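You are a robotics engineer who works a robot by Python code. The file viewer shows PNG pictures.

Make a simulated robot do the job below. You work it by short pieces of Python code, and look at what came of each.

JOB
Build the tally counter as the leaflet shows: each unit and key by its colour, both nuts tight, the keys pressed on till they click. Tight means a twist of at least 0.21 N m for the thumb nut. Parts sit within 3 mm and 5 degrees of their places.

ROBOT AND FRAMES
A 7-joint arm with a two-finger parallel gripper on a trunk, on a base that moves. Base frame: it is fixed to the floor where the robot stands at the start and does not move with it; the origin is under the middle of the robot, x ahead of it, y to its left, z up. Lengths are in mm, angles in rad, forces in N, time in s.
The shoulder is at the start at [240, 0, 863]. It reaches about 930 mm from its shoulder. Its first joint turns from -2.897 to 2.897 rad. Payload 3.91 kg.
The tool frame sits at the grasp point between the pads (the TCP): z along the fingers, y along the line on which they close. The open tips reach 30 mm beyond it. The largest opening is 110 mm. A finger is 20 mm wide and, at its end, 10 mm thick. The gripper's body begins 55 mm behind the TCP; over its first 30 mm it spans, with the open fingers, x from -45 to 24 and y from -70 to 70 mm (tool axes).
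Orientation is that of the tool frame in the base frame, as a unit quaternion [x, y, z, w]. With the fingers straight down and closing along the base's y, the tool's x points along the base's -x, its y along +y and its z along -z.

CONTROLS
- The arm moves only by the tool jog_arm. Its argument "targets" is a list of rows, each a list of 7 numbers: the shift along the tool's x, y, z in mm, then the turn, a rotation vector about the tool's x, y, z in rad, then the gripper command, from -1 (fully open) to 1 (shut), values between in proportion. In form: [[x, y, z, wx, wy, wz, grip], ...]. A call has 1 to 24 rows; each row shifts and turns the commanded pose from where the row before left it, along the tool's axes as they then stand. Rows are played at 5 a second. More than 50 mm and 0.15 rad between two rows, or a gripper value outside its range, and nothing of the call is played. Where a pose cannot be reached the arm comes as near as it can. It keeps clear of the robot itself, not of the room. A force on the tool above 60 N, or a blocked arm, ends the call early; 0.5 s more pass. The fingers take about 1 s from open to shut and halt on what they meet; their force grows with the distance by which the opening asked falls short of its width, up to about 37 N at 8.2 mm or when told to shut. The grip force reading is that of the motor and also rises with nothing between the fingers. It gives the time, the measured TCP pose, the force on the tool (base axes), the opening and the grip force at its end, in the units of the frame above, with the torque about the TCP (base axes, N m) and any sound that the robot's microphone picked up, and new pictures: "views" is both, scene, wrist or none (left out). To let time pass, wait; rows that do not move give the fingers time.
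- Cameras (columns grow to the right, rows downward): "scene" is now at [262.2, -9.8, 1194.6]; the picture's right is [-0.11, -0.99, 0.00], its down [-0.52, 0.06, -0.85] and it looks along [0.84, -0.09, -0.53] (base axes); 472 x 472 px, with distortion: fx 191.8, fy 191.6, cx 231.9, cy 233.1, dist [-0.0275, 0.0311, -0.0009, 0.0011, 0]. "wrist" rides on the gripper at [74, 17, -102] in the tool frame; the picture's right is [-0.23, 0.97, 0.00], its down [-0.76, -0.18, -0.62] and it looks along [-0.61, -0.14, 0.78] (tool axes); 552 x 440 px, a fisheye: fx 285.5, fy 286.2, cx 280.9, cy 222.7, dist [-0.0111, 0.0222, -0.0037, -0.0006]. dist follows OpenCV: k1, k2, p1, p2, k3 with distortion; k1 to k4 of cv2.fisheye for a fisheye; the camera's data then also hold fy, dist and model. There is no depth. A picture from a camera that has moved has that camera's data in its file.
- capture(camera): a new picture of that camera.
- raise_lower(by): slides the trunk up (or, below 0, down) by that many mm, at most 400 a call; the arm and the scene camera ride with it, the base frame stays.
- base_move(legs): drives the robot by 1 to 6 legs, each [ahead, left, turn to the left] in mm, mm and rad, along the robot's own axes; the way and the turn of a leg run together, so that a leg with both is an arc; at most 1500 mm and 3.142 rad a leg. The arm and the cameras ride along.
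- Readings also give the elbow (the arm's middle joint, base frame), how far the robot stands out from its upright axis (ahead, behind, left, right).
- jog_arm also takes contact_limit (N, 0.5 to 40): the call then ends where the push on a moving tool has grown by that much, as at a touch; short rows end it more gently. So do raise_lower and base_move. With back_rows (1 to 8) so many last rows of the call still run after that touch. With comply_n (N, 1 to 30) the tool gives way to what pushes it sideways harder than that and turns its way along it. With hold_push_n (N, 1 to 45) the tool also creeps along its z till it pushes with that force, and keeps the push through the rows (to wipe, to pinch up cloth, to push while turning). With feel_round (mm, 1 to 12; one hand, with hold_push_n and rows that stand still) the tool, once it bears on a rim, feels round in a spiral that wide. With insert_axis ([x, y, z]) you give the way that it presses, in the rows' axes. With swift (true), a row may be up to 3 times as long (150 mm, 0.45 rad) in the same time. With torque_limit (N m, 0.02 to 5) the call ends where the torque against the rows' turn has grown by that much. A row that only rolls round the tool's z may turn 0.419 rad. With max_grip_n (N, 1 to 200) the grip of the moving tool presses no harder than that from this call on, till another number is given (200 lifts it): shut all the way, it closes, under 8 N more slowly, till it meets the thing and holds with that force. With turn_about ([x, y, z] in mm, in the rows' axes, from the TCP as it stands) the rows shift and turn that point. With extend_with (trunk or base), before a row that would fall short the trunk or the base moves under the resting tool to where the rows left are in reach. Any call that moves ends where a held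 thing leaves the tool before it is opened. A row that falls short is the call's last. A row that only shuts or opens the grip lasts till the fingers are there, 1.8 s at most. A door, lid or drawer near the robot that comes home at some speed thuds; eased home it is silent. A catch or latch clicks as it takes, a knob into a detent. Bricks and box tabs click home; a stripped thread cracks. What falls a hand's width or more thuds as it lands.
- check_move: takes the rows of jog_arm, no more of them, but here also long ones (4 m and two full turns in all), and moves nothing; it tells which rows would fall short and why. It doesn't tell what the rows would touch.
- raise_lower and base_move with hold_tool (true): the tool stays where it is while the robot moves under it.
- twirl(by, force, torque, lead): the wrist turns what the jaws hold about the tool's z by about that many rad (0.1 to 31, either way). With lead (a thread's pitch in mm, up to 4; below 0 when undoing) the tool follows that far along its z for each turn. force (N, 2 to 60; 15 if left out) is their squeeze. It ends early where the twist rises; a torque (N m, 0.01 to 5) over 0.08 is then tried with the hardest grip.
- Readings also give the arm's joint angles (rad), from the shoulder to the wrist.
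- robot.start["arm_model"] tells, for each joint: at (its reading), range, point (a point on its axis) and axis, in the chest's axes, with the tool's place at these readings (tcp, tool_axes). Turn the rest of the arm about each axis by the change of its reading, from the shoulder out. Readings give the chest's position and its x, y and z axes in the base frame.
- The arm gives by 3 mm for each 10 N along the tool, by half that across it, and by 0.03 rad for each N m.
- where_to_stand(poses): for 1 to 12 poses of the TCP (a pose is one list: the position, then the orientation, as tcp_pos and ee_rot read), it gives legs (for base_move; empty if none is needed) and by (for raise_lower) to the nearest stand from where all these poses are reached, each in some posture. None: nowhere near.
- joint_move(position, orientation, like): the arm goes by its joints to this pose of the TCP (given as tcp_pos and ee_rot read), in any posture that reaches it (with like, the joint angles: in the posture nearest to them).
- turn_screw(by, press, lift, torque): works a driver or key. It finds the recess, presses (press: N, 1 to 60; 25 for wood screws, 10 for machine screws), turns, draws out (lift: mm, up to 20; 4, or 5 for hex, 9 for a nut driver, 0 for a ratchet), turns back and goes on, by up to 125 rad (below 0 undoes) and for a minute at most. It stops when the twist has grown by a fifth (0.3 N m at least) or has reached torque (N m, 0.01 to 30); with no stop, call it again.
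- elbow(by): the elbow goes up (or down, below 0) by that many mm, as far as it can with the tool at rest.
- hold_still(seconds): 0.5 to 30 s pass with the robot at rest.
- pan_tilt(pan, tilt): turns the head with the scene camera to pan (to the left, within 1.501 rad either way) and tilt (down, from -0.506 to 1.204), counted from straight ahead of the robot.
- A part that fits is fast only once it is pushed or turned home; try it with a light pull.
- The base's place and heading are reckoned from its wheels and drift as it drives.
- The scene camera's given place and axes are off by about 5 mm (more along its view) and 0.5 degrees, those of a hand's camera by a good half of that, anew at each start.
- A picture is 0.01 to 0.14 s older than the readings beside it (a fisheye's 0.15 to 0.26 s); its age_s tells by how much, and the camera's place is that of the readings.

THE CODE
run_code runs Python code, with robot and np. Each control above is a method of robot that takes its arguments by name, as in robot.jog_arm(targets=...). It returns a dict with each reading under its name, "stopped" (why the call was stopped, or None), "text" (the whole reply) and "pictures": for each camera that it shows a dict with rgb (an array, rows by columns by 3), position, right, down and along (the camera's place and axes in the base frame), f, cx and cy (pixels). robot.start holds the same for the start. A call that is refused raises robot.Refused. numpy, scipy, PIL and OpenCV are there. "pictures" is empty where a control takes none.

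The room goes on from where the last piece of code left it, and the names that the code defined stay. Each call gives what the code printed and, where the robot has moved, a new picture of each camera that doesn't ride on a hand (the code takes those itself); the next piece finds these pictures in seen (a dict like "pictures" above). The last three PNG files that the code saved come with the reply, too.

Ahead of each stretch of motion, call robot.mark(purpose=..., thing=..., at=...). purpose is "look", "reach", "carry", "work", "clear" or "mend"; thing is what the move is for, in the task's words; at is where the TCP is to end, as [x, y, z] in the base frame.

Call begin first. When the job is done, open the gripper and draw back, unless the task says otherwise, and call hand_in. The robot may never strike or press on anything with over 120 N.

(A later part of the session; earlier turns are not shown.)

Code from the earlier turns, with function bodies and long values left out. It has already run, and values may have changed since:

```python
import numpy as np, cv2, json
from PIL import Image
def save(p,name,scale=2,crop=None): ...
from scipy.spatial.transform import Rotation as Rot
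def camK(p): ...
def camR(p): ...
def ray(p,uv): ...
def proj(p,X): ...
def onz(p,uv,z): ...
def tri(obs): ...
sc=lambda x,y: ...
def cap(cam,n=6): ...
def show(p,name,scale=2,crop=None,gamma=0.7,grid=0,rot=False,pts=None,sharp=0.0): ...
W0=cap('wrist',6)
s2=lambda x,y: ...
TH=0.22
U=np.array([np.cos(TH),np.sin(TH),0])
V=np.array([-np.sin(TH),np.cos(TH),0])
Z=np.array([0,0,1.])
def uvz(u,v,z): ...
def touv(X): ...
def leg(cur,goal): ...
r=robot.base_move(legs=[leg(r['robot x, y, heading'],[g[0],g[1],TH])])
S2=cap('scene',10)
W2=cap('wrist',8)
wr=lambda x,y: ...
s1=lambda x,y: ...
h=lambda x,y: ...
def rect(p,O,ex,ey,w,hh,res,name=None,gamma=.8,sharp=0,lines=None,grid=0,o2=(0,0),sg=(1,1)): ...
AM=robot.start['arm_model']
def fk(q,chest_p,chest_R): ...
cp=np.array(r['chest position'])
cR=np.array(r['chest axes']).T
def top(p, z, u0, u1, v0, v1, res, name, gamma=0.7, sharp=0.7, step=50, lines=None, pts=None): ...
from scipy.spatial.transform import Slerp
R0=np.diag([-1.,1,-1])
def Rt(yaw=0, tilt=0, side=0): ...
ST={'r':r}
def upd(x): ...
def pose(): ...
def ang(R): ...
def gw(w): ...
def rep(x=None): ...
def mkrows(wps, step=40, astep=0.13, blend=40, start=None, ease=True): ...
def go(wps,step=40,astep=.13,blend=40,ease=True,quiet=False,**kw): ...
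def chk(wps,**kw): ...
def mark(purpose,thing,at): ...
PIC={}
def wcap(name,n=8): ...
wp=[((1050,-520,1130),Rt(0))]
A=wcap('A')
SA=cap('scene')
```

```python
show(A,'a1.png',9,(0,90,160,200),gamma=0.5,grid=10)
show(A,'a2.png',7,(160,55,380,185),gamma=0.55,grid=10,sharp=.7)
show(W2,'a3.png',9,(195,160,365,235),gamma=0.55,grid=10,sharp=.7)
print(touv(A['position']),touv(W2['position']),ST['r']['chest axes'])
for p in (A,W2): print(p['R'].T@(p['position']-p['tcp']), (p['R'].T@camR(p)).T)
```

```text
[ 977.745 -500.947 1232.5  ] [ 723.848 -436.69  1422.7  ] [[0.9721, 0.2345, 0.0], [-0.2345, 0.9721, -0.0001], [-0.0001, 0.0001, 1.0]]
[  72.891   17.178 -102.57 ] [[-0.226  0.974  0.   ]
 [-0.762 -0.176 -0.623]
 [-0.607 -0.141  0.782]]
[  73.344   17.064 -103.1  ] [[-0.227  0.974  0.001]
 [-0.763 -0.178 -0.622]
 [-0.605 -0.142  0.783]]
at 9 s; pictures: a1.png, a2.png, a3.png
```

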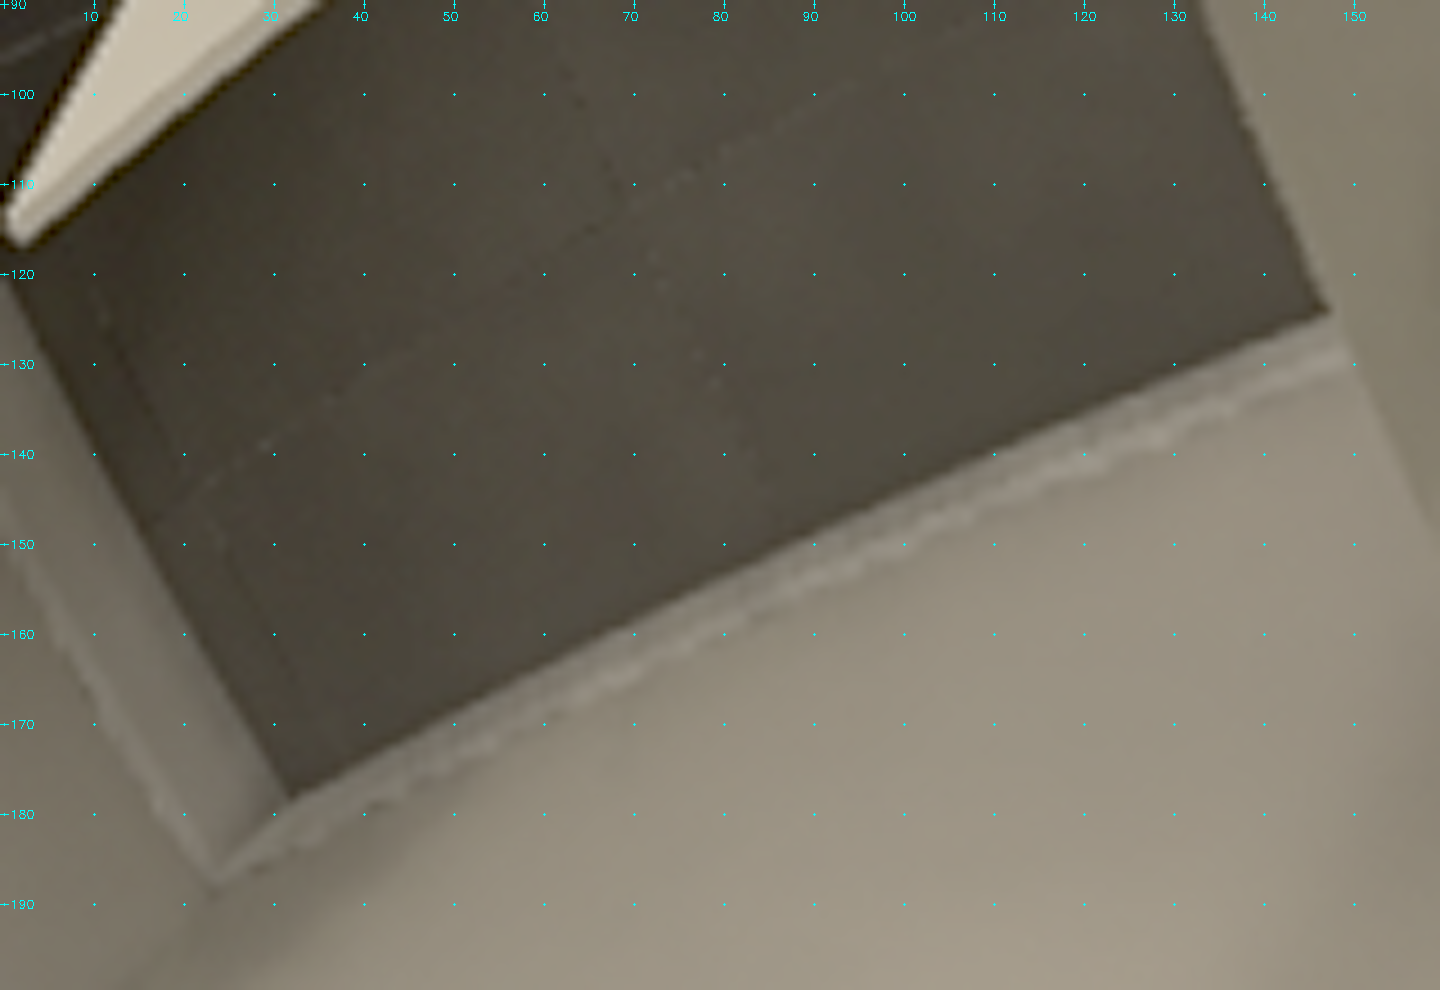

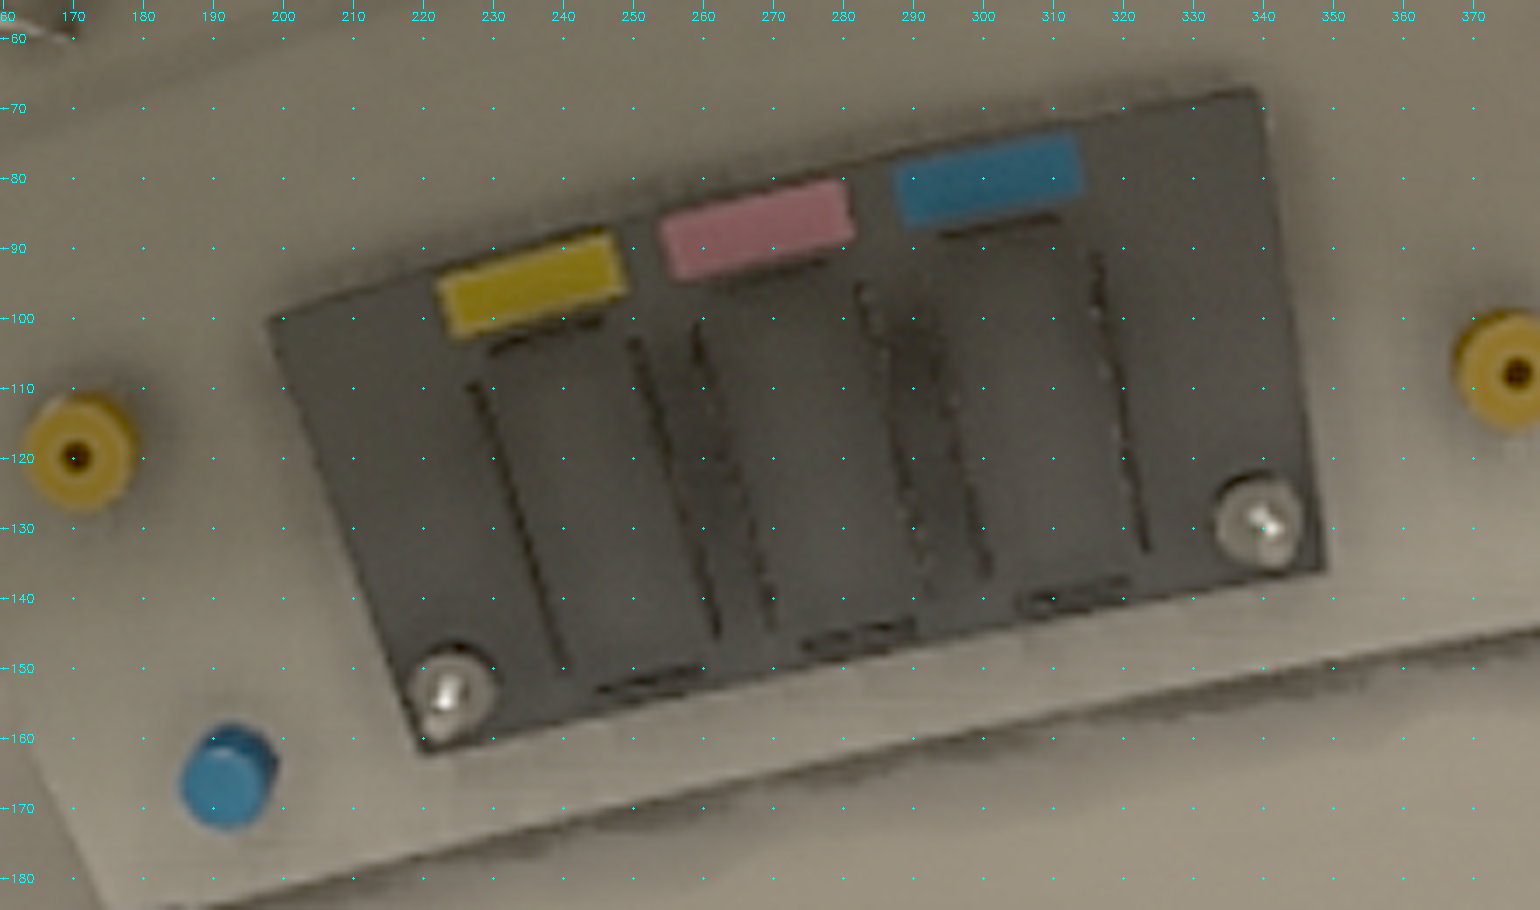

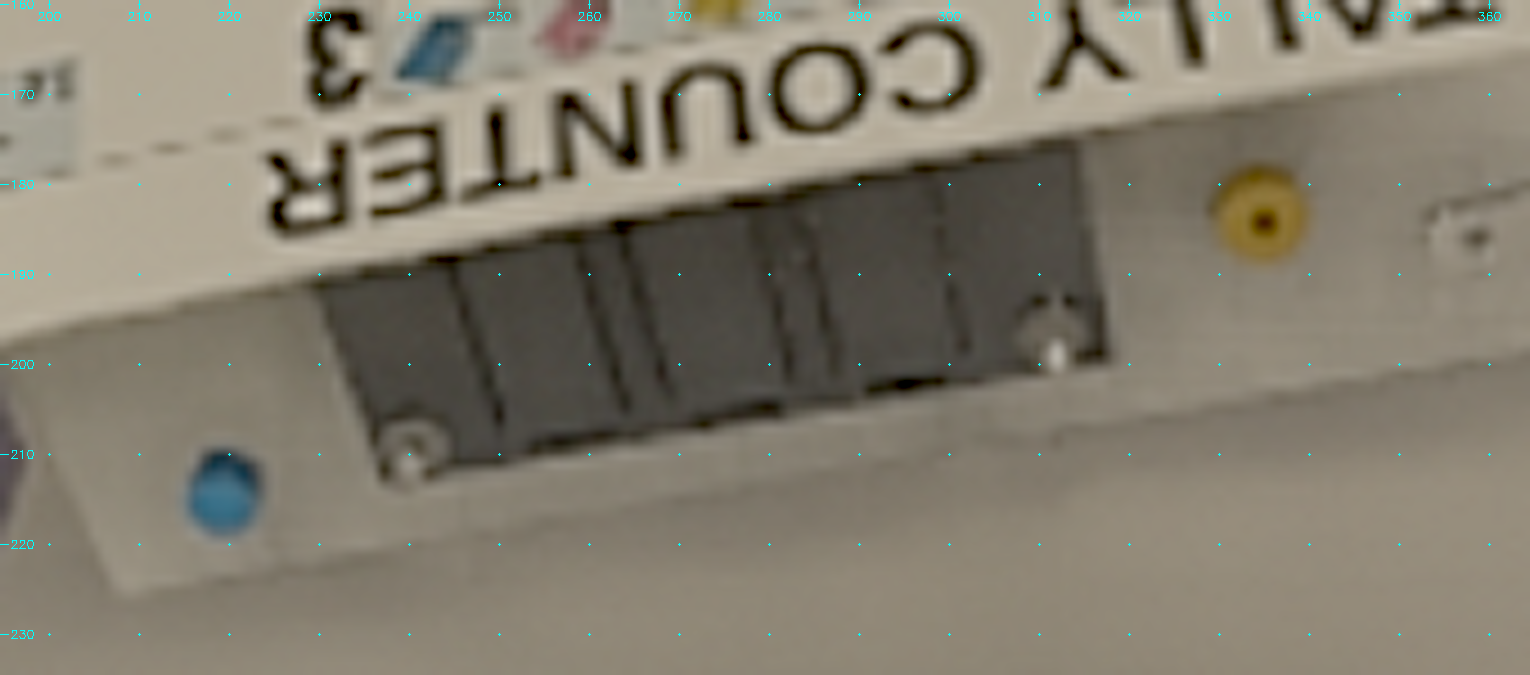

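```python
OBS={'nutL':{'A':(376.4,107.8),'W2':(335,184.2)},'plBL':{'A':(349.2,136.2),'W2':(317.9,199.7)},'plBR':{'A':(219.5,162.6),'W2':(236.9,213.6)},'bkey':{'A':(191.6,167.2),'W2':(219.2,215.4)},
'corner':{'A':(31.7,178.6),'W2':(58.5,190)},'cornertop':{'A':(23.3,188.8),'W2':(51,199.5)},'leafTR':{'A':(0.2,113),'W2':(131,211)},'barR':{'A':wr(282,650),'W2':(358.7,185.9)},'pink':{'A':wr(72,746),'W2':wr(237,570)}}
for n,o in OBS.items():
    X,e=tri([(PIC[k],v) for k,v in o.items()]); print(n,touv(X),e)
for q in [(31.7,178.6),(90,149),(147,124.3)]: print(touv(onz(A,q,0)))
for q in [(23.3,188.8),(90,155.5),(149,130.3)]: print(touv(onz(A,q,80)))
for q in [(51,199.5),(100,181.5),(135,169.5)]: print(touv(onz(W2,q,80)))
for q in [(190,184),(250,169),(370,145)]: print('back edge',touv(onz(A,q,760)))
for q in [(208,225.8),(260,216),(350,201.3)]: print('back edge',touv(onz(W2,q,760)))
show(SA,'a1.png',10,(265,155,345,260),gamma=0.55,grid=10,sharp=.7)
show(S2,'a2.png',4,(290,0,472,260),gamma=0.55,grid=20,sharp=.7)
```

```text
nutL [1125.965 -377.006  781.6  ] [[-0.8, -0.4], [0.5, 0.3]]
plBL [1173.969 -428.113  769.8  ] [[-1.1, -0.5], [0.7, 0.3]]
plBR [1178.922 -667.156  758.2  ] [[-0.1, 0.0], [0.1, -0.0]]
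bkey [1171.605 -720.956  762.1  ] [[0.4, -0.3], [-0.3, 0.2]]
corner [ 1202.592 -2221.485    -9.8  ] [[0.7, -1.6], [-0.6, 1.4]]
cornertop [ 1220.789 -2256.5      72.2  ] [[0.5, -1.4], [-0.5, 1.2]]
leafTR [ 937.802 -765.712 1038.3  ] [[0.4, -0.6], [-0.2, 0.3]]
barR [1148.492 -312.466  773.5  ] [[-0.5, -0.4], [0.3, 0.2]]
pink [1057.943 -118.941  821.1  ] [[-0.5, -0.5], [0.3, 0.3]]
[ 1208.177 -2224.411     0.   ]
[ 1206.621 -1612.454     0.   ]
[ 1203.097 -1213.356     0.   ]
[ 1225.856 -2259.617    80.   ]
[ 1223.434 -1561.497    80.   ]
[ 1218.352 -1169.941    80.   ]
[ 1210.29 -2232.44    80.  ]
[ 1210.517 -1692.131    80.   ]
[ 1208.056 -1400.759    80.   ]
back edge [1206.861 -740.893  760.   ]
back edge [1205.441 -614.572  760.   ]
back edge [1203.403 -387.873  760.   ]
back edge [1202.661 -769.128  760.   ]
back edge [1200.659 -602.832  760.   ]
back edge [1203.253 -339.131  760.   ]
at 9 s; pictures: a1.png, a2.png
```

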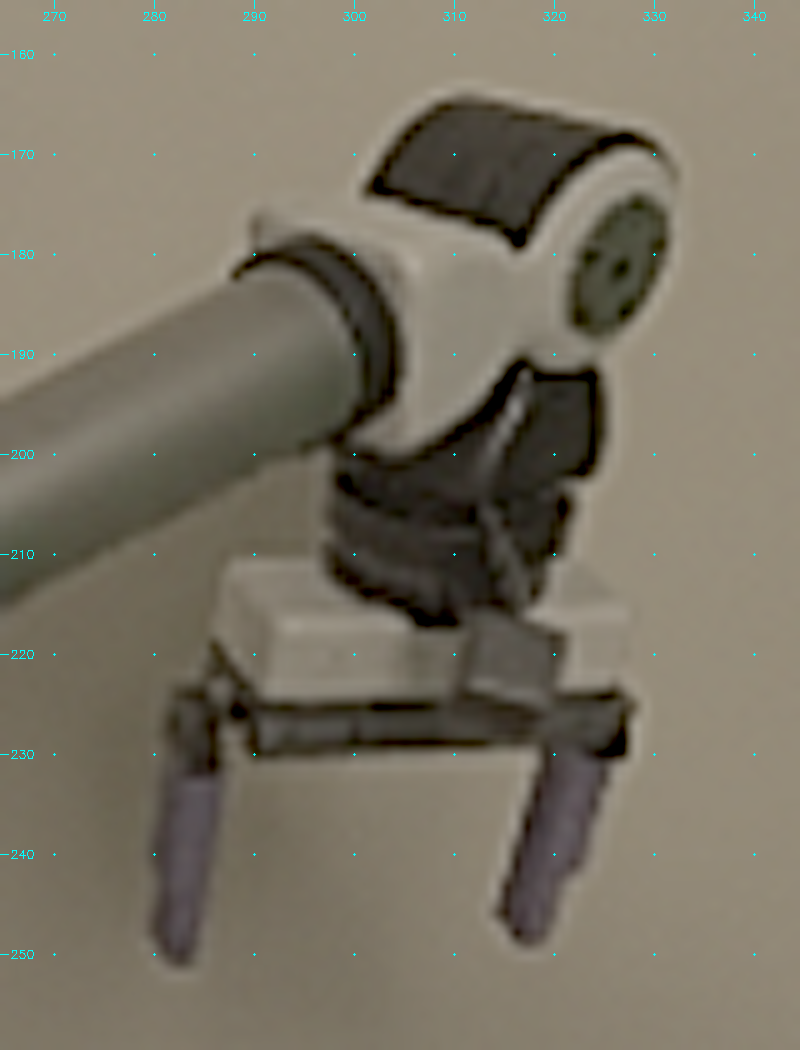

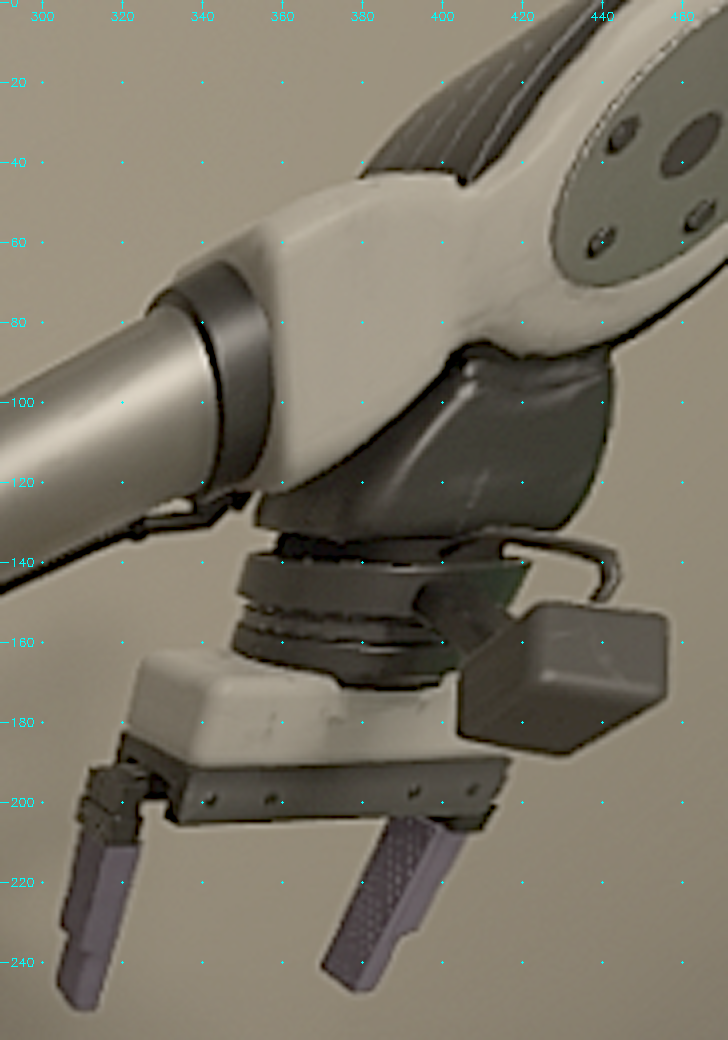

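```python
from scipy.optimize import least_squares
LU=LF=361.7
def elbow_at(S,Wc,sw):
    d=Wc-S;D=np.linalg.norm(d)
    if D>2*LU-1 or D<206: return None
    n=d/D;up=Z-n*(n@Z);up/=np.linalg.norm(up);left=np.cross(up,n)
    return S+d/2+np.sqrt(LU**2-D*D/4)*(np.cos(np.radians(sw))*up+np.sin(np.radians(sw))*left)
LEAF=np.array([[786+(940-786)*s,v,765+(1037-765)*s] for s in np.linspace(0,1,40) for v in np.linspace(-770,-338,70)])
from scipy.spatial import cKDTree
LT=cKDTree(LEAF)
def clear_arm(E,Wc):
    s=np.linspace(0,LF,40);P=Wc+np.outer(s/LF,E-Wc);rad=np.where(s<115,56,np.where(s<240,42,60))
    return (LT.query(P)[0]-rad).min()
def wc(t,yaw=0,tilt=0): return np.array(t)-205*touv(Rt(yaw,tilt)[:,2])
TG={'unitB':wc((1108,-490,820)),'unitY':wc((1108,-600,820)),'bar':wc((1155,-545,812),0,8),'barpull':wc((1118,-545,812),0,8),'barpull0':wc((1118,-545,812)),'nutR':wc((1068,-725,797)),'nutRt':wc((1072,-725,797),0,-10),'studR':wc((1120,-650,812)),'keyY':wc((1070,-600,860)),'bkey':wc((1165,-718,797),0,10),'pkey':wc((1046,-327,797)),'ykey':wc((758,-222,797)),'blue':wc((826,-238,815)),'pink':wc((1058,-119,815)),'yel':wc((683,-307,815))}
for S in [(528,-230,1144),(580,-280,1165),(610,-280,1165),(640,-280,1165),(640,-280,1100),(660,-290,1165)]:
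    S=np.array(S,float);print(S)
    for sw in (0,25):
        o=[]
        for n,w in TG.items():
            E=elbow_at(S,w,sw); o.append(f"{n}:{np.linalg.norm(w-S):.0f}/"+('--' if E is None else f"{clear_arm(E,w):.0f}"))
        print('  ',sw,' '.join(o))
def P7(t,R): return [*map(float,uvz(*t)),*map(float,Rot.from_matrix(R).as_quat())]
for ps in ([P7((683,-307,815),Rt(-40))],[P7((683,-307,815),Rt(140))],[P7((758,-222,797),Rt(90)),P7((1165,-718,797),Rt(0,10))],[P7((1165,-718,797),Rt(0,10))],[P7((1400,-718,797),Rt(0,10))]):
    print(robot.where_to_stand(poses=ps)['text'].replace('\n',' '))
```

```text
[ 528. -230. 1144.]
   0 unitB:647/47 unitY:698/29 bar:688/34 barpull:657/27 barpull0:681/40 nutR:746/-- nutRt:776/-- studR:737/-- keyY:661/43 bkey:788/-- pkey:546/16 ykey:270/127 blue:323/79 pink:556/167 yel:213/162
   25 unitB:647/52 unitY:698/24 bar:688/28 barpull:657/33 barpull0:681/35 nutR:746/-- nutRt:776/-- studR:737/-- keyY:661/46 bkey:788/-- pkey:546/25 ykey:270/127 blue:323/79 pink:556/186 yel:213/162
[ 580. -280. 1165.]
   0 unitB:585/69 unitY:633/59 bar:626/71 barpull:594/50 barpull0:618/67 nutR:680/9 nutRt:710/2 studR:671/57 keyY:594/61 bkey:722/-27 pkey:496/28 ykey:248/127 blue:289/79 pink:525/169 yel:180/--
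   25 unitB:585/73 unitY:633/66 bar:626/77 barpull:594/56 barpull0:618/73 nutR:680/18 nutRt:710/-1 studR:671/55 keyY:594/66 bkey:722/-27 pkey:496/33 ykey:248/127 blue:289/79 pink:525/186 yel:180/--
[ 610. -280. 1165.]
   0 unitB:558/77 unitY:608/68 bar:600/80 barpull:568/58 barpull0:592/75 nutR:659/18 nutRt:688/31 studR:647/66 keyY:569/65 bkey:699/22 pkey:468/33 ykey:228/127 blue:264/79 pink:498/173 yel:165/--
   25 unitB:558/82 unitY:608/76 bar:600/87 barpull:568/65 barpull0:592/82 nutR:659/28 nutRt:688/30 studR:647/75 keyY:569/70 bkey:699/24 pkey:468/38 ykey:228/127 blue:264/79 pink:498/188 yel:165/--
[ 640. -280. 1165.]
   0 unitB:532/84 unitY:584/75 bar:574/88 barpull:543/64 barpull0:566/83 nutR:639/26 nutRt:667/52 studR:624/74 keyY:545/69 bkey:677/48 pkey:440/38 ykey:209/127 blue:240/79 pink:471/177 yel:154/--
   25 unitB:532/90 unitY:584/85 bar:574/96 barpull:543/73 barpull0:566/91 nutR:639/38 nutRt:667/53 studR:624/84 keyY:545/74 bkey:677/52 pkey:440/42 ykey:209/127 blue:240/79 pink:471/190 yel:154/--
[ 640. -280. 1100.]
   0 unitB:518/75 unitY:572/67 bar:560/79 barpull:529/56 barpull0:553/75 nutR:625/21 nutRt:653/41 studR:612/68 keyY:537/64 bkey:665/37 pkey:420/30 ykey:164/-- blue:207/79 pink:455/170 yel:95/--
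   25 unitB:518/81 unitY:572/78 bar:560/89 barpull:529/65 barpull0:553/84 nutR:625/34 nutRt:653/43 studR:612/79 keyY:537/70 bkey:665/43 pkey:420/37 ykey:164/-- blue:207/79 pink:455/187 yel:95/--
[ 660. -290. 1165.]
   0 unitB:510/89 unitY:562/81 bar:552/93 barpull:522/69 barpull0:545/89 nutR:618/32 nutRt:646/58 studR:603/80 keyY:524/71 bkey:657/66 pkey:421/41 ykey:202/-- blue:226/79 pink:457/179 yel:148/--
   25 unitB:510/95 unitY:562/91 bar:552/102 barpull:522/77 barpull0:545/98 nutR:618/45 nutRt:646/70 studR:603/91 keyY:524/75 bkey:657/72 pkey:421/44 ykey:202/-- blue:226/79 pink:457/191 yel:148/--
legs: [[-75.0, 0.0, 0.0]] by: 0.0
legs: [[-75.0, 0.0, 0.0]] by: 0.0
legs: [[75.0, 0.0, 0.0], [0.0, 0.0, -0.524]] by: -300.0
legs: [[75.0, 0.0, 0.0], [0.0, 0.0, -0.524]] by: -100.0
legs: None by: None
at 9 s; pictures: scene
```

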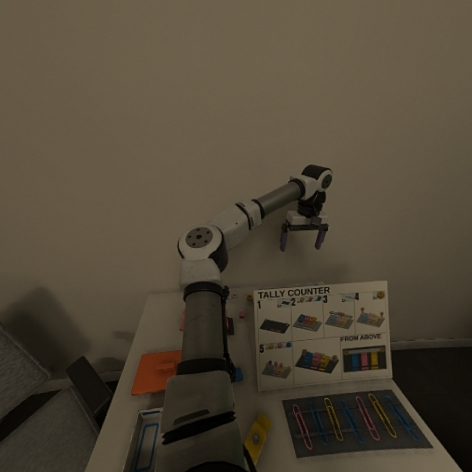

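```python
QR=np.array(AM['range'])
def chest(): x=ST['r']; return np.array(x['chest position']),np.array(x['chest axes']).T
def ik(t,R,sw,ch=None,flip=False):
    cp,cR=ch or chest();S=cp+cR@np.array([100.,0,0]);p=uvz(*t);Wc=p-205*R[:,2];E=elbow_at(S,Wc,sw)
    if E is None: return None
    def f(q):
        tp,tR,pts,_=fk(q,cp,cR); return np.r_[tp-p,200*Rot.from_matrix(tR.T@R).as_rotvec(),.3*(pts[3]-E)]
    e=cR.T@(E-S);best=None
    for q7 in (-2,0,2):
        s=least_squares(f,[-np.arctan2(e[1],e[0]),np.arccos(-e[2]/LU),np.radians(sw),1.5,0,1.0,q7])
        if best is None or s.cost<best.cost-1e-3: best=s
    q=best.x.copy()
    if (q[5]<0)!=flip: q[4]+=np.pi;q[5]*=-1;q[6]+=np.pi
    q=(q+np.pi)%(2*np.pi)-np.pi
    return q.round(2),bool(((q>QR[:,0])&(q<QR[:,1])).all())
cp,cR=chest()
for sw in (-30,0,20,40,60):
    print(sw,'yel',ik((683,-307,815),Rt(-40),sw,(cp+Z*22,cR)),ik((720,-338,900),Rt(-40),sw,(cp+Z*22,cR)),'140',ik((683,-307,815),Rt(140),sw,(cp+Z*22,cR)))
hd=TH-.12;cR2=Rot.from_rotvec(Z*hd).as_matrix();cp2=uvz(385,-262,1165)+cR2[:,0]*141
for sw in (0,25,45):
    for n,t,R in [('unitB',(1108,-490,820),Rt(0)),('blue',(826,-238,815),Rt(-85)),('pink',(1058,-119,815),Rt(165)),('bar',(1143,-205,805),Rt(-5)),('ykey',(758,-222,797),Rt(90))]: print(sw,n,ik(t,R,sw,(cp2,cR2)))
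chk([((850,-400,1130),Rt(-20)),((725,-340,900),Rt(-40)),((683,-307,815),Rt(-40))])
print(robot.check_move(targets=mkrows([((683,-307,815),Rt(-40))],step=2000,astep=3)[0])['text'])
_=top(SA,812,620,900,-400,-150,.3,'t1.png',gamma=.55);_=top(W2,812,620,900,-400,-150,.3,'t2.png');_=top(W0,812,620,900,-400,-150,.3,'t3.png')
```

```text
-30 yel (array([ 0.99,  1.92,  0.42, -2.31,  0.87,  0.52, -0.92]), False) (array([ 1.18,  2.28,  0.69, -2.3 ,  1.77,  0.51, -1.76]), False) 140 (array([ 1.08,  2.1 , -2.68,  2.7 ,  0.67, -0.66, -0.67]), False)
0 yel (array([ 0.48,  2.03,  0.  , -2.31,  0.  ,  0.28,  0.24]), False) (array([ 0.53,  2.45,  0.  , -2.3 ,  3.14,  0.15, -2.95]), False) 140 (array([ 0.48,  2.03,  0.  , -2.31, -0.  ,  0.28, -2.9 ]), False)
20 yel (array([0.06, 2.17, 2.82, 2.7 , 2.64, 0.57, 0.9 ]), False) (array([ 0.06,  2.37, -0.49, -2.3 , -1.94,  0.36,  2.24]), False) 140 (array([ 0.13,  1.98, -0.29, -2.31, -0.72,  0.41, -2.  ]), False)
40 yel (array([-0.18,  1.85, -0.54, -2.31, -0.95,  0.65,  1.57]), False) (array([-0.26,  2.17, -0.85, -2.3 , -1.66,  0.67,  2.1 ]), False) 140 (array([-0.29,  2.02,  2.57,  2.7 ,  2.37,  0.78, -1.8 ]), False)
60 yel (array([-0.58,  1.81,  2.39,  2.7 ,  2.26,  1.03,  1.64]), False) (array([-0.47,  1.91, -1.09, -2.3 , -1.52,  0.99,  2.09]), False) 140 (array([-0.58,  1.81,  2.39,  2.7 ,  2.26,  1.03, -1.51]), False)
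0 unitB (array([ 0.27,  2.13, -3.14,  1.65,  3.14, -0.49, -0.39]), False)
0 blue (array([-0.38,  2.08,  0.  , -2.23,  0.  ,  0.15,  1.74]), False)
0 pink (array([-0.5 ,  2.2 ,  3.14,  1.85, -3.14, -0.34, -2.5 ]), False)
0 bar (array([-0.28,  2.09, -3.14,  1.62, -0.  ,  0.48, -2.89]), False)
0 ykey (array([-0.6 ,  2.1 , -3.14,  2.71,  3.14,  0.61, -1.1 ]), False)
25 unitB (array([-0.09,  2.06,  2.66,  1.65, -2.35, -0.61, -0.96]), False)
25 blue (array([-0.81,  2.  , -0.39, -2.23, -1.08,  0.4 ,  3.05]), False)
25 pink (array([-0.9 ,  2.11,  2.65,  1.85, -2.18, -0.51,  3.02]), False)
25 bar (array([-0.54,  1.84, -0.43, -1.23, -2.51,  0.75,  3.03]), False)
25 ykey (array([-1.07,  2.03,  2.82,  2.71, -0.45, -0.71,  2.73]), False)
45 unitB (array([-0.31,  1.9 ,  2.33,  1.65,  1.19,  0.83,  1.97]), True)
45 blue (array([-1.22,  2.  ,  2.45,  2.62,  2.18,  0.78,  3.06]), False)
45 pink (array([-1.15,  1.94,  2.33,  1.85, -1.81, -0.77,  2.83]), True)
45 bar (array([-0.85,  1.87,  2.35,  1.62,  1.2 ,  0.82,  2.61]), True)
45 ykey (array([-1.41,  1.89,  2.61,  2.71, -0.66, -0.9 ,  3.13]), False)
17 would fall short: row 12, 13, 14, 15, 16, 17 (row 12: joint 4 at its end (1 is at the shoulder); short by 17.0 mm and 0.017 rad; the last pose is in reach with the trunk moved by -350.0 mm; with extend_with the robot looks for a place from which the rows are in reach)
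would fall short: row 1 (row 1: joint 4 at its end (1 is at the shoulder); short by 116.0 mm and 0.14 rad; the last pose is in reach with the trunk moved by -350.0 mm; with extend_with the robot looks for a place from which the rows are in reach)
at 9 s; pictures: scene, t1.png, t2.png, t3.png
```

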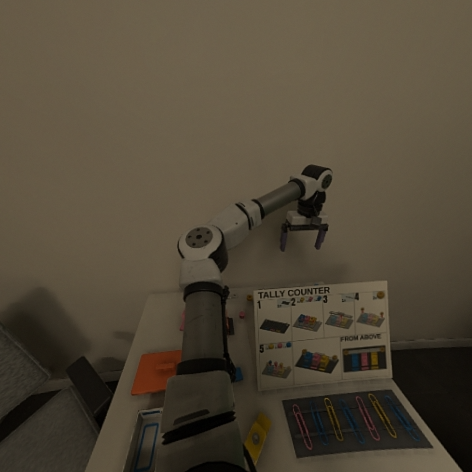

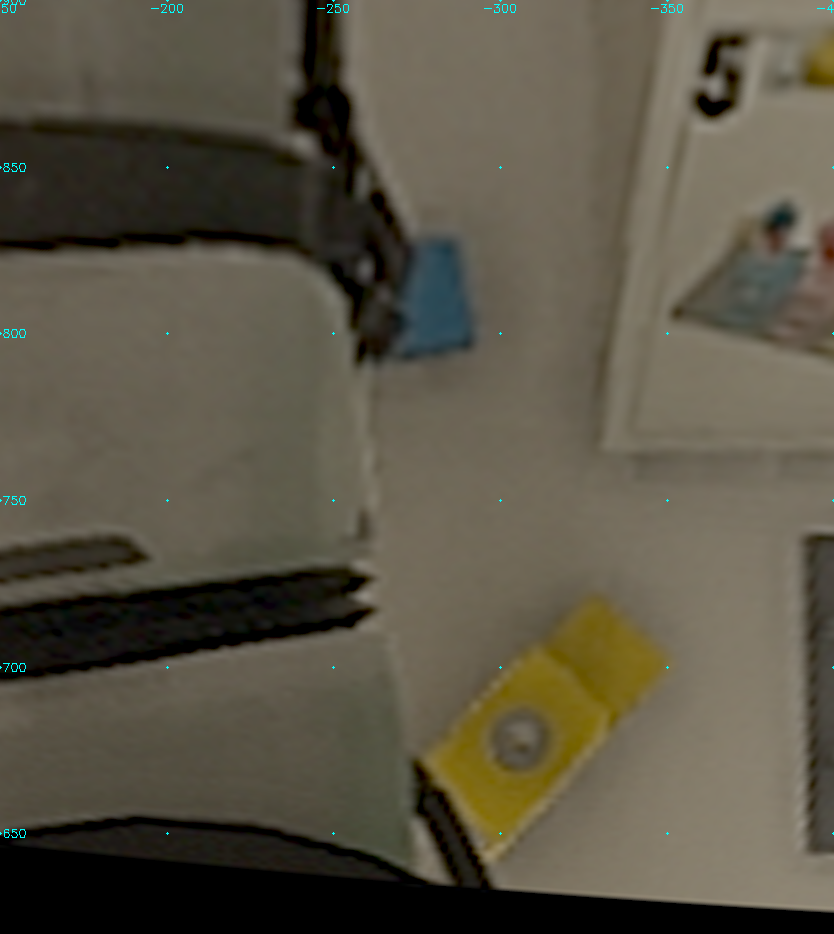

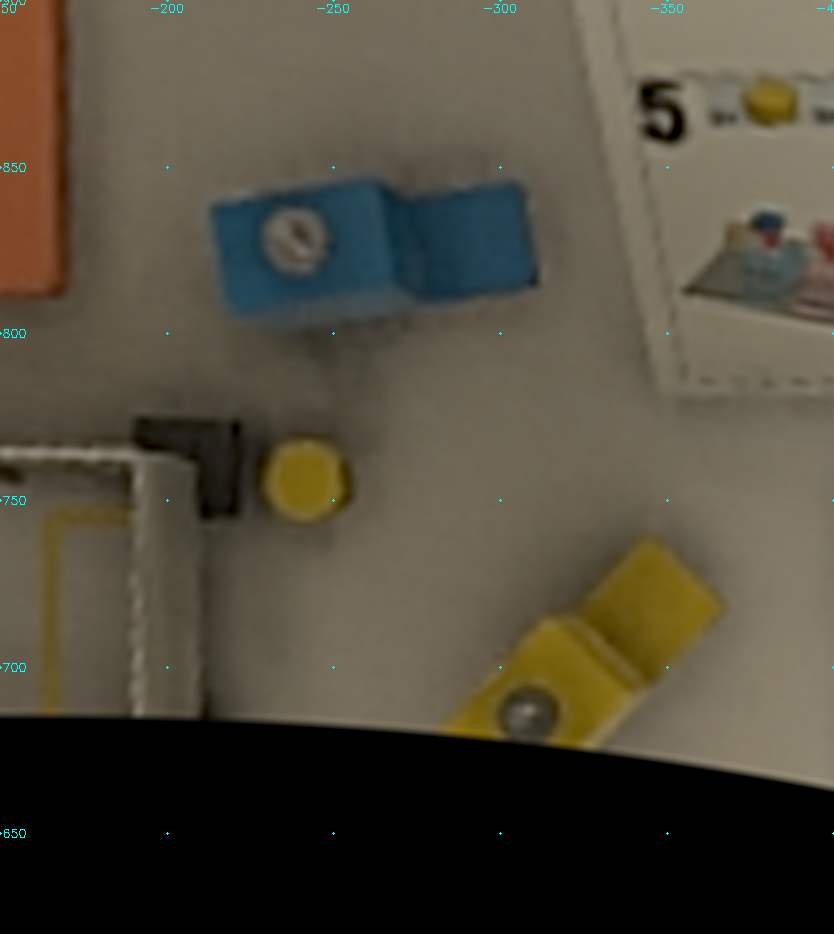

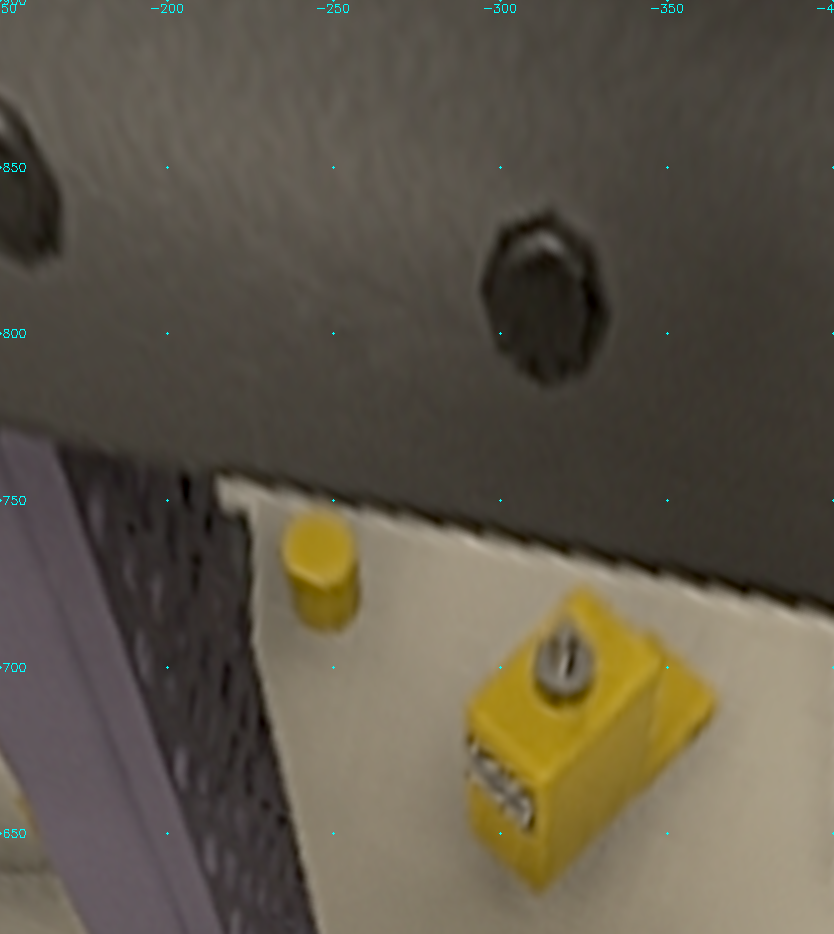

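```python
def ik(t,R,sw,ch=None,flip=True):
    cp,cR=ch or chest();S=cp+cR@np.array([100.,0,0]);p=uvz(*t);Wc=p-205*R[:,2];E=elbow_at(S,Wc,sw)
    if E is None: return None
    def f(q):
        tp,tR,pts,_=fk(q,cp,cR); return np.r_[tp-p,200*Rot.from_matrix(tR.T@R).as_rotvec(),.3*(pts[3]-E)]
    e=cR.T@(E-S);best=None
    for q7 in (-2,0,2):
        s=least_squares(f,[-np.arctan2(e[1],e[0]),np.arccos(-e[2]/LU),np.pi-np.radians(sw),1.6,1.0,1.0,q7])
        if s.x[3]>0.2 and (best is None or s.cost<best.cost-1e-3): best=s
        if best is not None and best.cost<.1: break
    q=best.x.copy()
    q=(q+np.pi)%(2*np.pi)-np.pi
    if (q[5]<0)!=flip: q[4]+=np.pi;q[5]*=-1;q[6]+=np.pi
    q=(q+np.pi)%(2*np.pi)-np.pi
    return q.round(3),bool(((q>QR[:,0])&(q<QR[:,1])).all())
def boxpts(x,y,z,d=12): 
    g=[np.linspace(a,b,max(2,int(abs(b-a)/d)+1)) for a,b in (x,y,z)]; return np.array(np.meshgrid(*g)).reshape(3,-1).T
def handpts(w=60):
    P=np.vstack([boxpts((-10,10),(w/2,w/2+14),(-55,30)),boxpts((-10,10),(-w/2-14,-w/2),(-55,30)),boxpts((-45,24),(-70,70),(-100,-55))]);r=np.zeros(len(P))
    P=np.vstack([P,[[0,0,-120],[0,0,-160],[0,0,-205],[84,19,-114]]]);r=np.r_[r,42,52,60,28]
    return P,r
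MU=np.array([U,V,Z])
def clear_hand(p,R,w=60):
    P,r=handpts(w);Q=(P@R.T+p)@MU.T
    return (LT.query(Q)[0]-r).min().round(),(1210-Q[:,0]-r).min().round(),(Q[:,2]-r-765).min().round()
def clear_now():
    p,R=pose(); return 'hand(leaf,wall,table)',clear_hand(p,R,ST['r']['gripper_width']),'arm',clear_arm(touv(ST['r']['elbow']),touv(p-205*R[:,2])).round(),'sw',swivel().round()
def swivel():
    cp,cR=chest();S=cp+cR[:,0]*100;p,R=pose();d=p-205*R[:,2]-S;n=d/np.linalg.norm(d);up=Z-n*(n@Z);up/=np.linalg.norm(up);e=np.array(ST['r']['elbow'])-S
    return np.degrees(np.arctan2(e@np.cross(up,n),e@up))
def pathclear(wps,sws=(40,60),**kw):
    _,path=mkrows(wps,**kw);cp,cR=chest();S=touv(cp+cR[:,0]*100)
    H=np.array([clear_hand(p,R) for p,R in path]);o={}
    for sw in sws:
        c=[]
        for p,R in path:
            w=touv(p-205*R[:,2]);E=elbow_at(S,w,sw);c.append(-999 if E is None else clear_arm(E,w))
        o[sw]=round(min(c))
    D=[np.linalg.norm(touv(p-205*R[:,2])-S) for p,R in path]
    print('rows',len(path),'hand min (leaf,wall,table)',H.min(0),'arm',o,'d range',round(min(D)),round(max(D)))
print(clear_now())
for S in [(528,-230,1144),(620,-290,1144),(620,-290,1165)]:
    S=np.array(S,float);print(S)
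    for sw in (35,50,65,80):
        print('  ',sw,' '.join(f"{n}:"+('--' if elbow_at(S,w,sw) is None else f"{clear_arm(elbow_at(S,w,sw),w):.0f}") for n,w in TG.items()))
for sw in (35,45,60):
    for n,t,R in [('unitB',(1108,-490,820),Rt(0)),('over',(1000,-400,1120),Rt(0)),('blueH',(826,-238,915),Rt(-82)),('blue',(826,-238,815),Rt(-82)),('pink',(1058,-119,815),Rt(165))]: print(sw,n,ik(t,R,sw))
qg=ik((826,-232,915),Rt(-82),50)[0];q0=np.array(ST['r']['joint angles']);cp,cR=chest()
for s_ in np.linspace(0,1,15):
    tp,tR,pts,_=fk(q0+(qg-q0)*s_,cp,cR); print(touv(tp).round(),clear_hand(tp,tR,110),clear_arm(touv(pts[3]),touv(pts[5])).round())
```

```text
('hand(leaf,wall,table)', (np.float64(118.0), np.float64(99.0), np.float64(335.0)), 'arm', np.float64(170.0), 'sw', np.float64(90.0))
[ 528. -230. 1144.]
   35 unitB:52 unitY:19 bar:22 barpull:34 barpull0:29 nutR:-- nutRt:-- studR:-- keyY:45 bkey:-- pkey:29 ykey:127 blue:79 pink:190 yel:162
   50 unitB:38 unitY:8 bar:11 barpull:26 barpull0:16 nutR:-- nutRt:-- studR:-- keyY:42 bkey:-- pkey:32 ykey:127 blue:79 pink:192 yel:162
   65 unitB:19 unitY:-5 bar:-3 barpull:5 barpull0:0 nutR:-- nutRt:-- studR:-- keyY:36 bkey:-- pkey:35 ykey:127 blue:79 pink:193 yel:162
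   80 unitB:-1 unitY:-20 bar:-21 barpull:-19 barpull0:-19 nutR:-- nutRt:-- studR:-- keyY:11 bkey:-- pkey:37 ykey:127 blue:79 pink:193 yel:162
[ 620. -290. 1144.]
   35 unitB:82 unitY:79 bar:90 barpull:67 barpull0:85 nutR:35 nutRt:38 studR:77 keyY:71 bkey:37 pkey:39 ykey:127 blue:79 pink:190 yel:--
   50 unitB:79 unitY:79 bar:80 barpull:65 barpull0:81 nutR:37 nutRt:31 studR:65 keyY:71 bkey:31 pkey:41 ykey:127 blue:79 pink:193 yel:--
   65 unitB:67 unitY:59 bar:59 barpull:53 barpull0:59 nutR:22 nutRt:20 studR:50 keyY:67 bkey:18 pkey:42 ykey:127 blue:79 pink:193 yel:--
   80 unitB:47 unitY:32 bar:35 barpull:27 barpull0:34 nutR:3 nutRt:-2 studR:23 keyY:47 bkey:-4 pkey:43 ykey:127 blue:79 pink:193 yel:--
[ 620. -290. 1165.]
   35 unitB:84 unitY:81 bar:91 barpull:69 barpull0:87 nutR:36 nutRt:41 studR:81 keyY:72 bkey:38 pkey:40 ykey:127 blue:79 pink:191 yel:--
   50 unitB:81 unitY:80 bar:85 barpull:67 barpull0:86 nutR:38 nutRt:33 studR:69 keyY:72 bkey:33 pkey:41 ykey:127 blue:79 pink:193 yel:--
   65 unitB:71 unitY:64 bar:63 barpull:58 barpull0:63 nutR:25 nutRt:23 studR:54 keyY:69 bkey:21 pkey:42 ykey:127 blue:79 pink:193 yel:--
   80 unitB:49 unitY:37 bar:38 barpull:30 barpull0:38 nutR:7 nutRt:3 studR:29 keyY:52 bkey:1 pkey:42 ykey:127 blue:79 pink:193 yel:--
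35 unitB (array([ 0.114,  1.849,  2.515,  1.127, -2.372, -0.946, -0.809]), True)
35 over (array([-0.431,  2.499,  2.022,  1.679, -2.529, -1.217, -0.818]), False)
35 blueH (array([-0.914,  2.415,  2.104,  2.485, -1.889, -0.646,  0.281]), False)
35 blue (array([-0.668,  2.178,  2.44 ,  2.413, -1.406, -0.567, -0.099]), False)
35 pink (array([-0.656,  1.997,  2.48 ,  1.587, -2.193, -0.759,  2.974]), True)
45 unitB (array([ 0.041,  1.789,  2.349,  1.127, -2.184, -1.016, -0.882]), True)
45 over (array([-0.503,  2.378,  1.85 ,  1.679, -2.38 , -1.3  , -0.924]), False)
45 blueH (array([-1.018,  2.268,  1.975,  2.485, -1.784, -0.806,  0.215]), False)
45 blue (array([-0.805,  2.064,  2.306,  2.413, -1.381, -0.728, -0.051]), True)
45 pink (array([-0.755,  1.913,  2.321,  1.587, -2.011, -0.867,  2.887]), True)
60 unitB (array([-0.046,  1.678,  2.113,  1.127, -1.928, -1.14 , -0.956]), True)
60 over (array([-0.548,  2.186,  1.645,  1.68 , -2.179, -1.448, -1.053]), False)
60 blueH (array([-1.115,  2.034,  1.837,  2.485, -1.67 , -1.05 ,  0.167]), True)
60 blue (array([-0.967,  1.87 ,  2.149,  2.413, -1.334, -0.967,  0.018]), True)
60 pink (array([-0.87 ,  1.763,  2.106,  1.587, -1.784, -1.043,  2.814]), True)
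[1052. -520. 1129.] (np.float64(119.0), np.float64(98.0), np.float64(334.0)) 171.0
[1023. -544. 1127.] (np.float64(80.0), np.float64(106.0), np.float64(319.0)) 180.0
[ 992. -565. 1132.] (np.float64(52.0), np.float64(115.0), np.float64(315.0)) 187.0
[ 965. -581. 1143.] (np.float64(52.0), np.float64(124.0), np.float64(324.0)) 194.0
[ 946. -592. 1158.] (np.float64(85.0), np.float64(134.0), np.float64(344.0)) 192.0
[ 939. -597. 1173.] (np.float64(115.0), np.float64(145.0), np.float64(372.0)) 182.0
[ 945. -595. 1182.] (np.float64(124.0), np.float64(157.0), np.float64(391.0)) 168.0
[ 962. -584. 1181.] (np.float64(115.0), np.float64(165.0), np.float64(366.0)) 147.0
[ 986. -562. 1164.] (np.float64(91.0), np.float64(161.0), np.float64(337.0)) 126.0
[1007. -527. 1133.] (np.float64(56.0), np.float64(145.0), np.float64(298.0)) 105.0
[1017. -478. 1087.] (np.float64(14.0), np.float64(139.0), np.float64(247.0)) 89.0
[1007. -418. 1033.] (np.float64(1.0), np.float64(154.0), np.float64(196.0)) 81.0
[ 972. -353.  981.] (np.float64(2.0), np.float64(169.0), np.float64(150.0)) 84.0
[ 910. -288.  938.] (np.float64(11.0), np.float64(225.0), np.float64(123.0)) 98.0
[ 826. -232.  915.] (np.float64(70.0), np.float64(309.0), np.float64(120.0)) 120.0
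at 9 s; pictures: none, as the robot has not moved
```

```python
def simj(q0,qg,verbose=False):
    cp,cR=chest();H=[]
    for s_ in np.linspace(0,1,25):
        tp,tR,pts,_=fk(q0+(qg-q0)*s_,cp,cR);H.append([*clear_hand(tp,tR,110),clear_arm(touv(pts[3]),touv(pts[5])),*touv(tp)])
    H=np.array(H);a=H[0,4:];b=H[-1,4:];n=(b-a)/np.linalg.norm(b-a);dev=np.linalg.norm(np.cross(H[:,4:]-a,n),axis=1).max()
    if verbose: print(H.round())
    return H[:,:4].min(0).round(),round(dev),H[:,6].min().round()
for t,sw in [((850,-232,1000),70),((850,-232,1040),75),((850,-200,1040),75),((850,-232,1080),80),((840,-190,1000),70),((840,-150,980),65)]:
    qg,ok=ik(t,Rt(-82),sw);print(t,sw,qg,ok,simj(q0,qg))
for t0,sw0 in [((1000,-220,1060),75),((960,-200,1020),70),((900,-220,1080),80),((900,-220,980),70)]:
    qa,ok=ik(t0,Rt(0),sw0,flip=False);qg,ok2=ik((826,-232,915),Rt(-82),58);print(t0,qa,ok,ok2,simj(qa,qg))
```

```text
(850, -232, 1000) 70 [-1.221  1.962  1.514  2.397 -1.882 -1.324  0.299] True (array([ 27.,  84., 203., 154.]), 157, np.float64(1000.0))
(850, -232, 1040) 75 [-1.236  1.92   1.373  2.367 -1.954 -1.456  0.305] True (array([ 22.,  73., 242., 171.]), 191, np.float64(1040.0))
(850, -200, 1040) 75 [-1.333  1.92   1.375  2.362 -1.953 -1.456  0.406] True (array([ 66.,  56., 242., 171.]), 191, np.float64(1040.0))
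(850, -232, 1080) 80 [-1.227  1.882  1.244  2.322 -2.018 -1.585  0.298] True (array([ 40.,  65., 282., 171.]), 231, np.float64(1080.0))
(840, -190, 1000) 70 [-1.368  1.963  1.505  2.42  -1.883 -1.322  0.423] True (array([ 61.,  66., 202., 171.]), 151, np.float64(1000.0))
(840, -150, 980) 65 [-1.458  2.023  1.606  2.406 -1.862 -1.218  0.56 ] True (array([ 72.,  52., 183., 171.]), 154, np.float64(980.0))
(1000, -220, 1060) [-0.977  1.928  1.518  1.859  1.213  1.519  2.276] True True (array([  8., 150., 116., 107.]), 216, np.float64(915.0))
(960, -200, 1020) [-1.095  1.964  1.593  2.028  1.223  1.382  2.264] True True (array([  2., 173., 116., 113.]), 217, np.float64(915.0))
(900, -220, 1080) [-1.169  1.885  1.317  2.172  1.17   1.593  2.111] True True (array([  5., 198., 118., 118.]), 220, np.float64(915.0))
(900, -220, 980) [-1.146  1.933  1.621  2.25   1.313  1.309  2.098] True True (array([  2., 203., 115., 115.]), 209, np.float64(915.0))
at 9 s; pictures: none, as the robot has not moved
```

```python
t=(840,-190,1000);R=Rt(-82);qg,ok=ik(t,R,70)
mark('reach','blue unit',(826,-238,815))
x=upd(robot.joint_move(position=P7(t,R)[:3],orientation=P7(t,R)[3:],like=[float(v) for v in qg]));rep(x);print(clear_now())
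B1=wcap('B1');show(B1,'w.png',2,gamma=.7,rot=True,sharp=.5);_=top(B1,812,620,900,-400,-150,.3,'t1.png')
```

```text
t 13.8 uvz [ 839.3 -188.9  998.8] ang [-81.8   0.3   0.2] w 109.9 gf 0.0 F [-1.  -0.2 -1. ] T [-0.01  0.    0.  ] stop None
   q [-1.363, 1.902, 1.485, 2.421, -1.854, -1.374, 0.4] elbow [ 626.   99. 1264.] sh [ 528. -230. 1144.]
('hand(leaf,wall,table)', (np.float64(119.0), np.float64(295.0), np.float64(204.0)), 'arm', np.float64(190.0), 'sw', np.float64(74.0))
at 14 s; pictures: scene, w.png, t1.png
```

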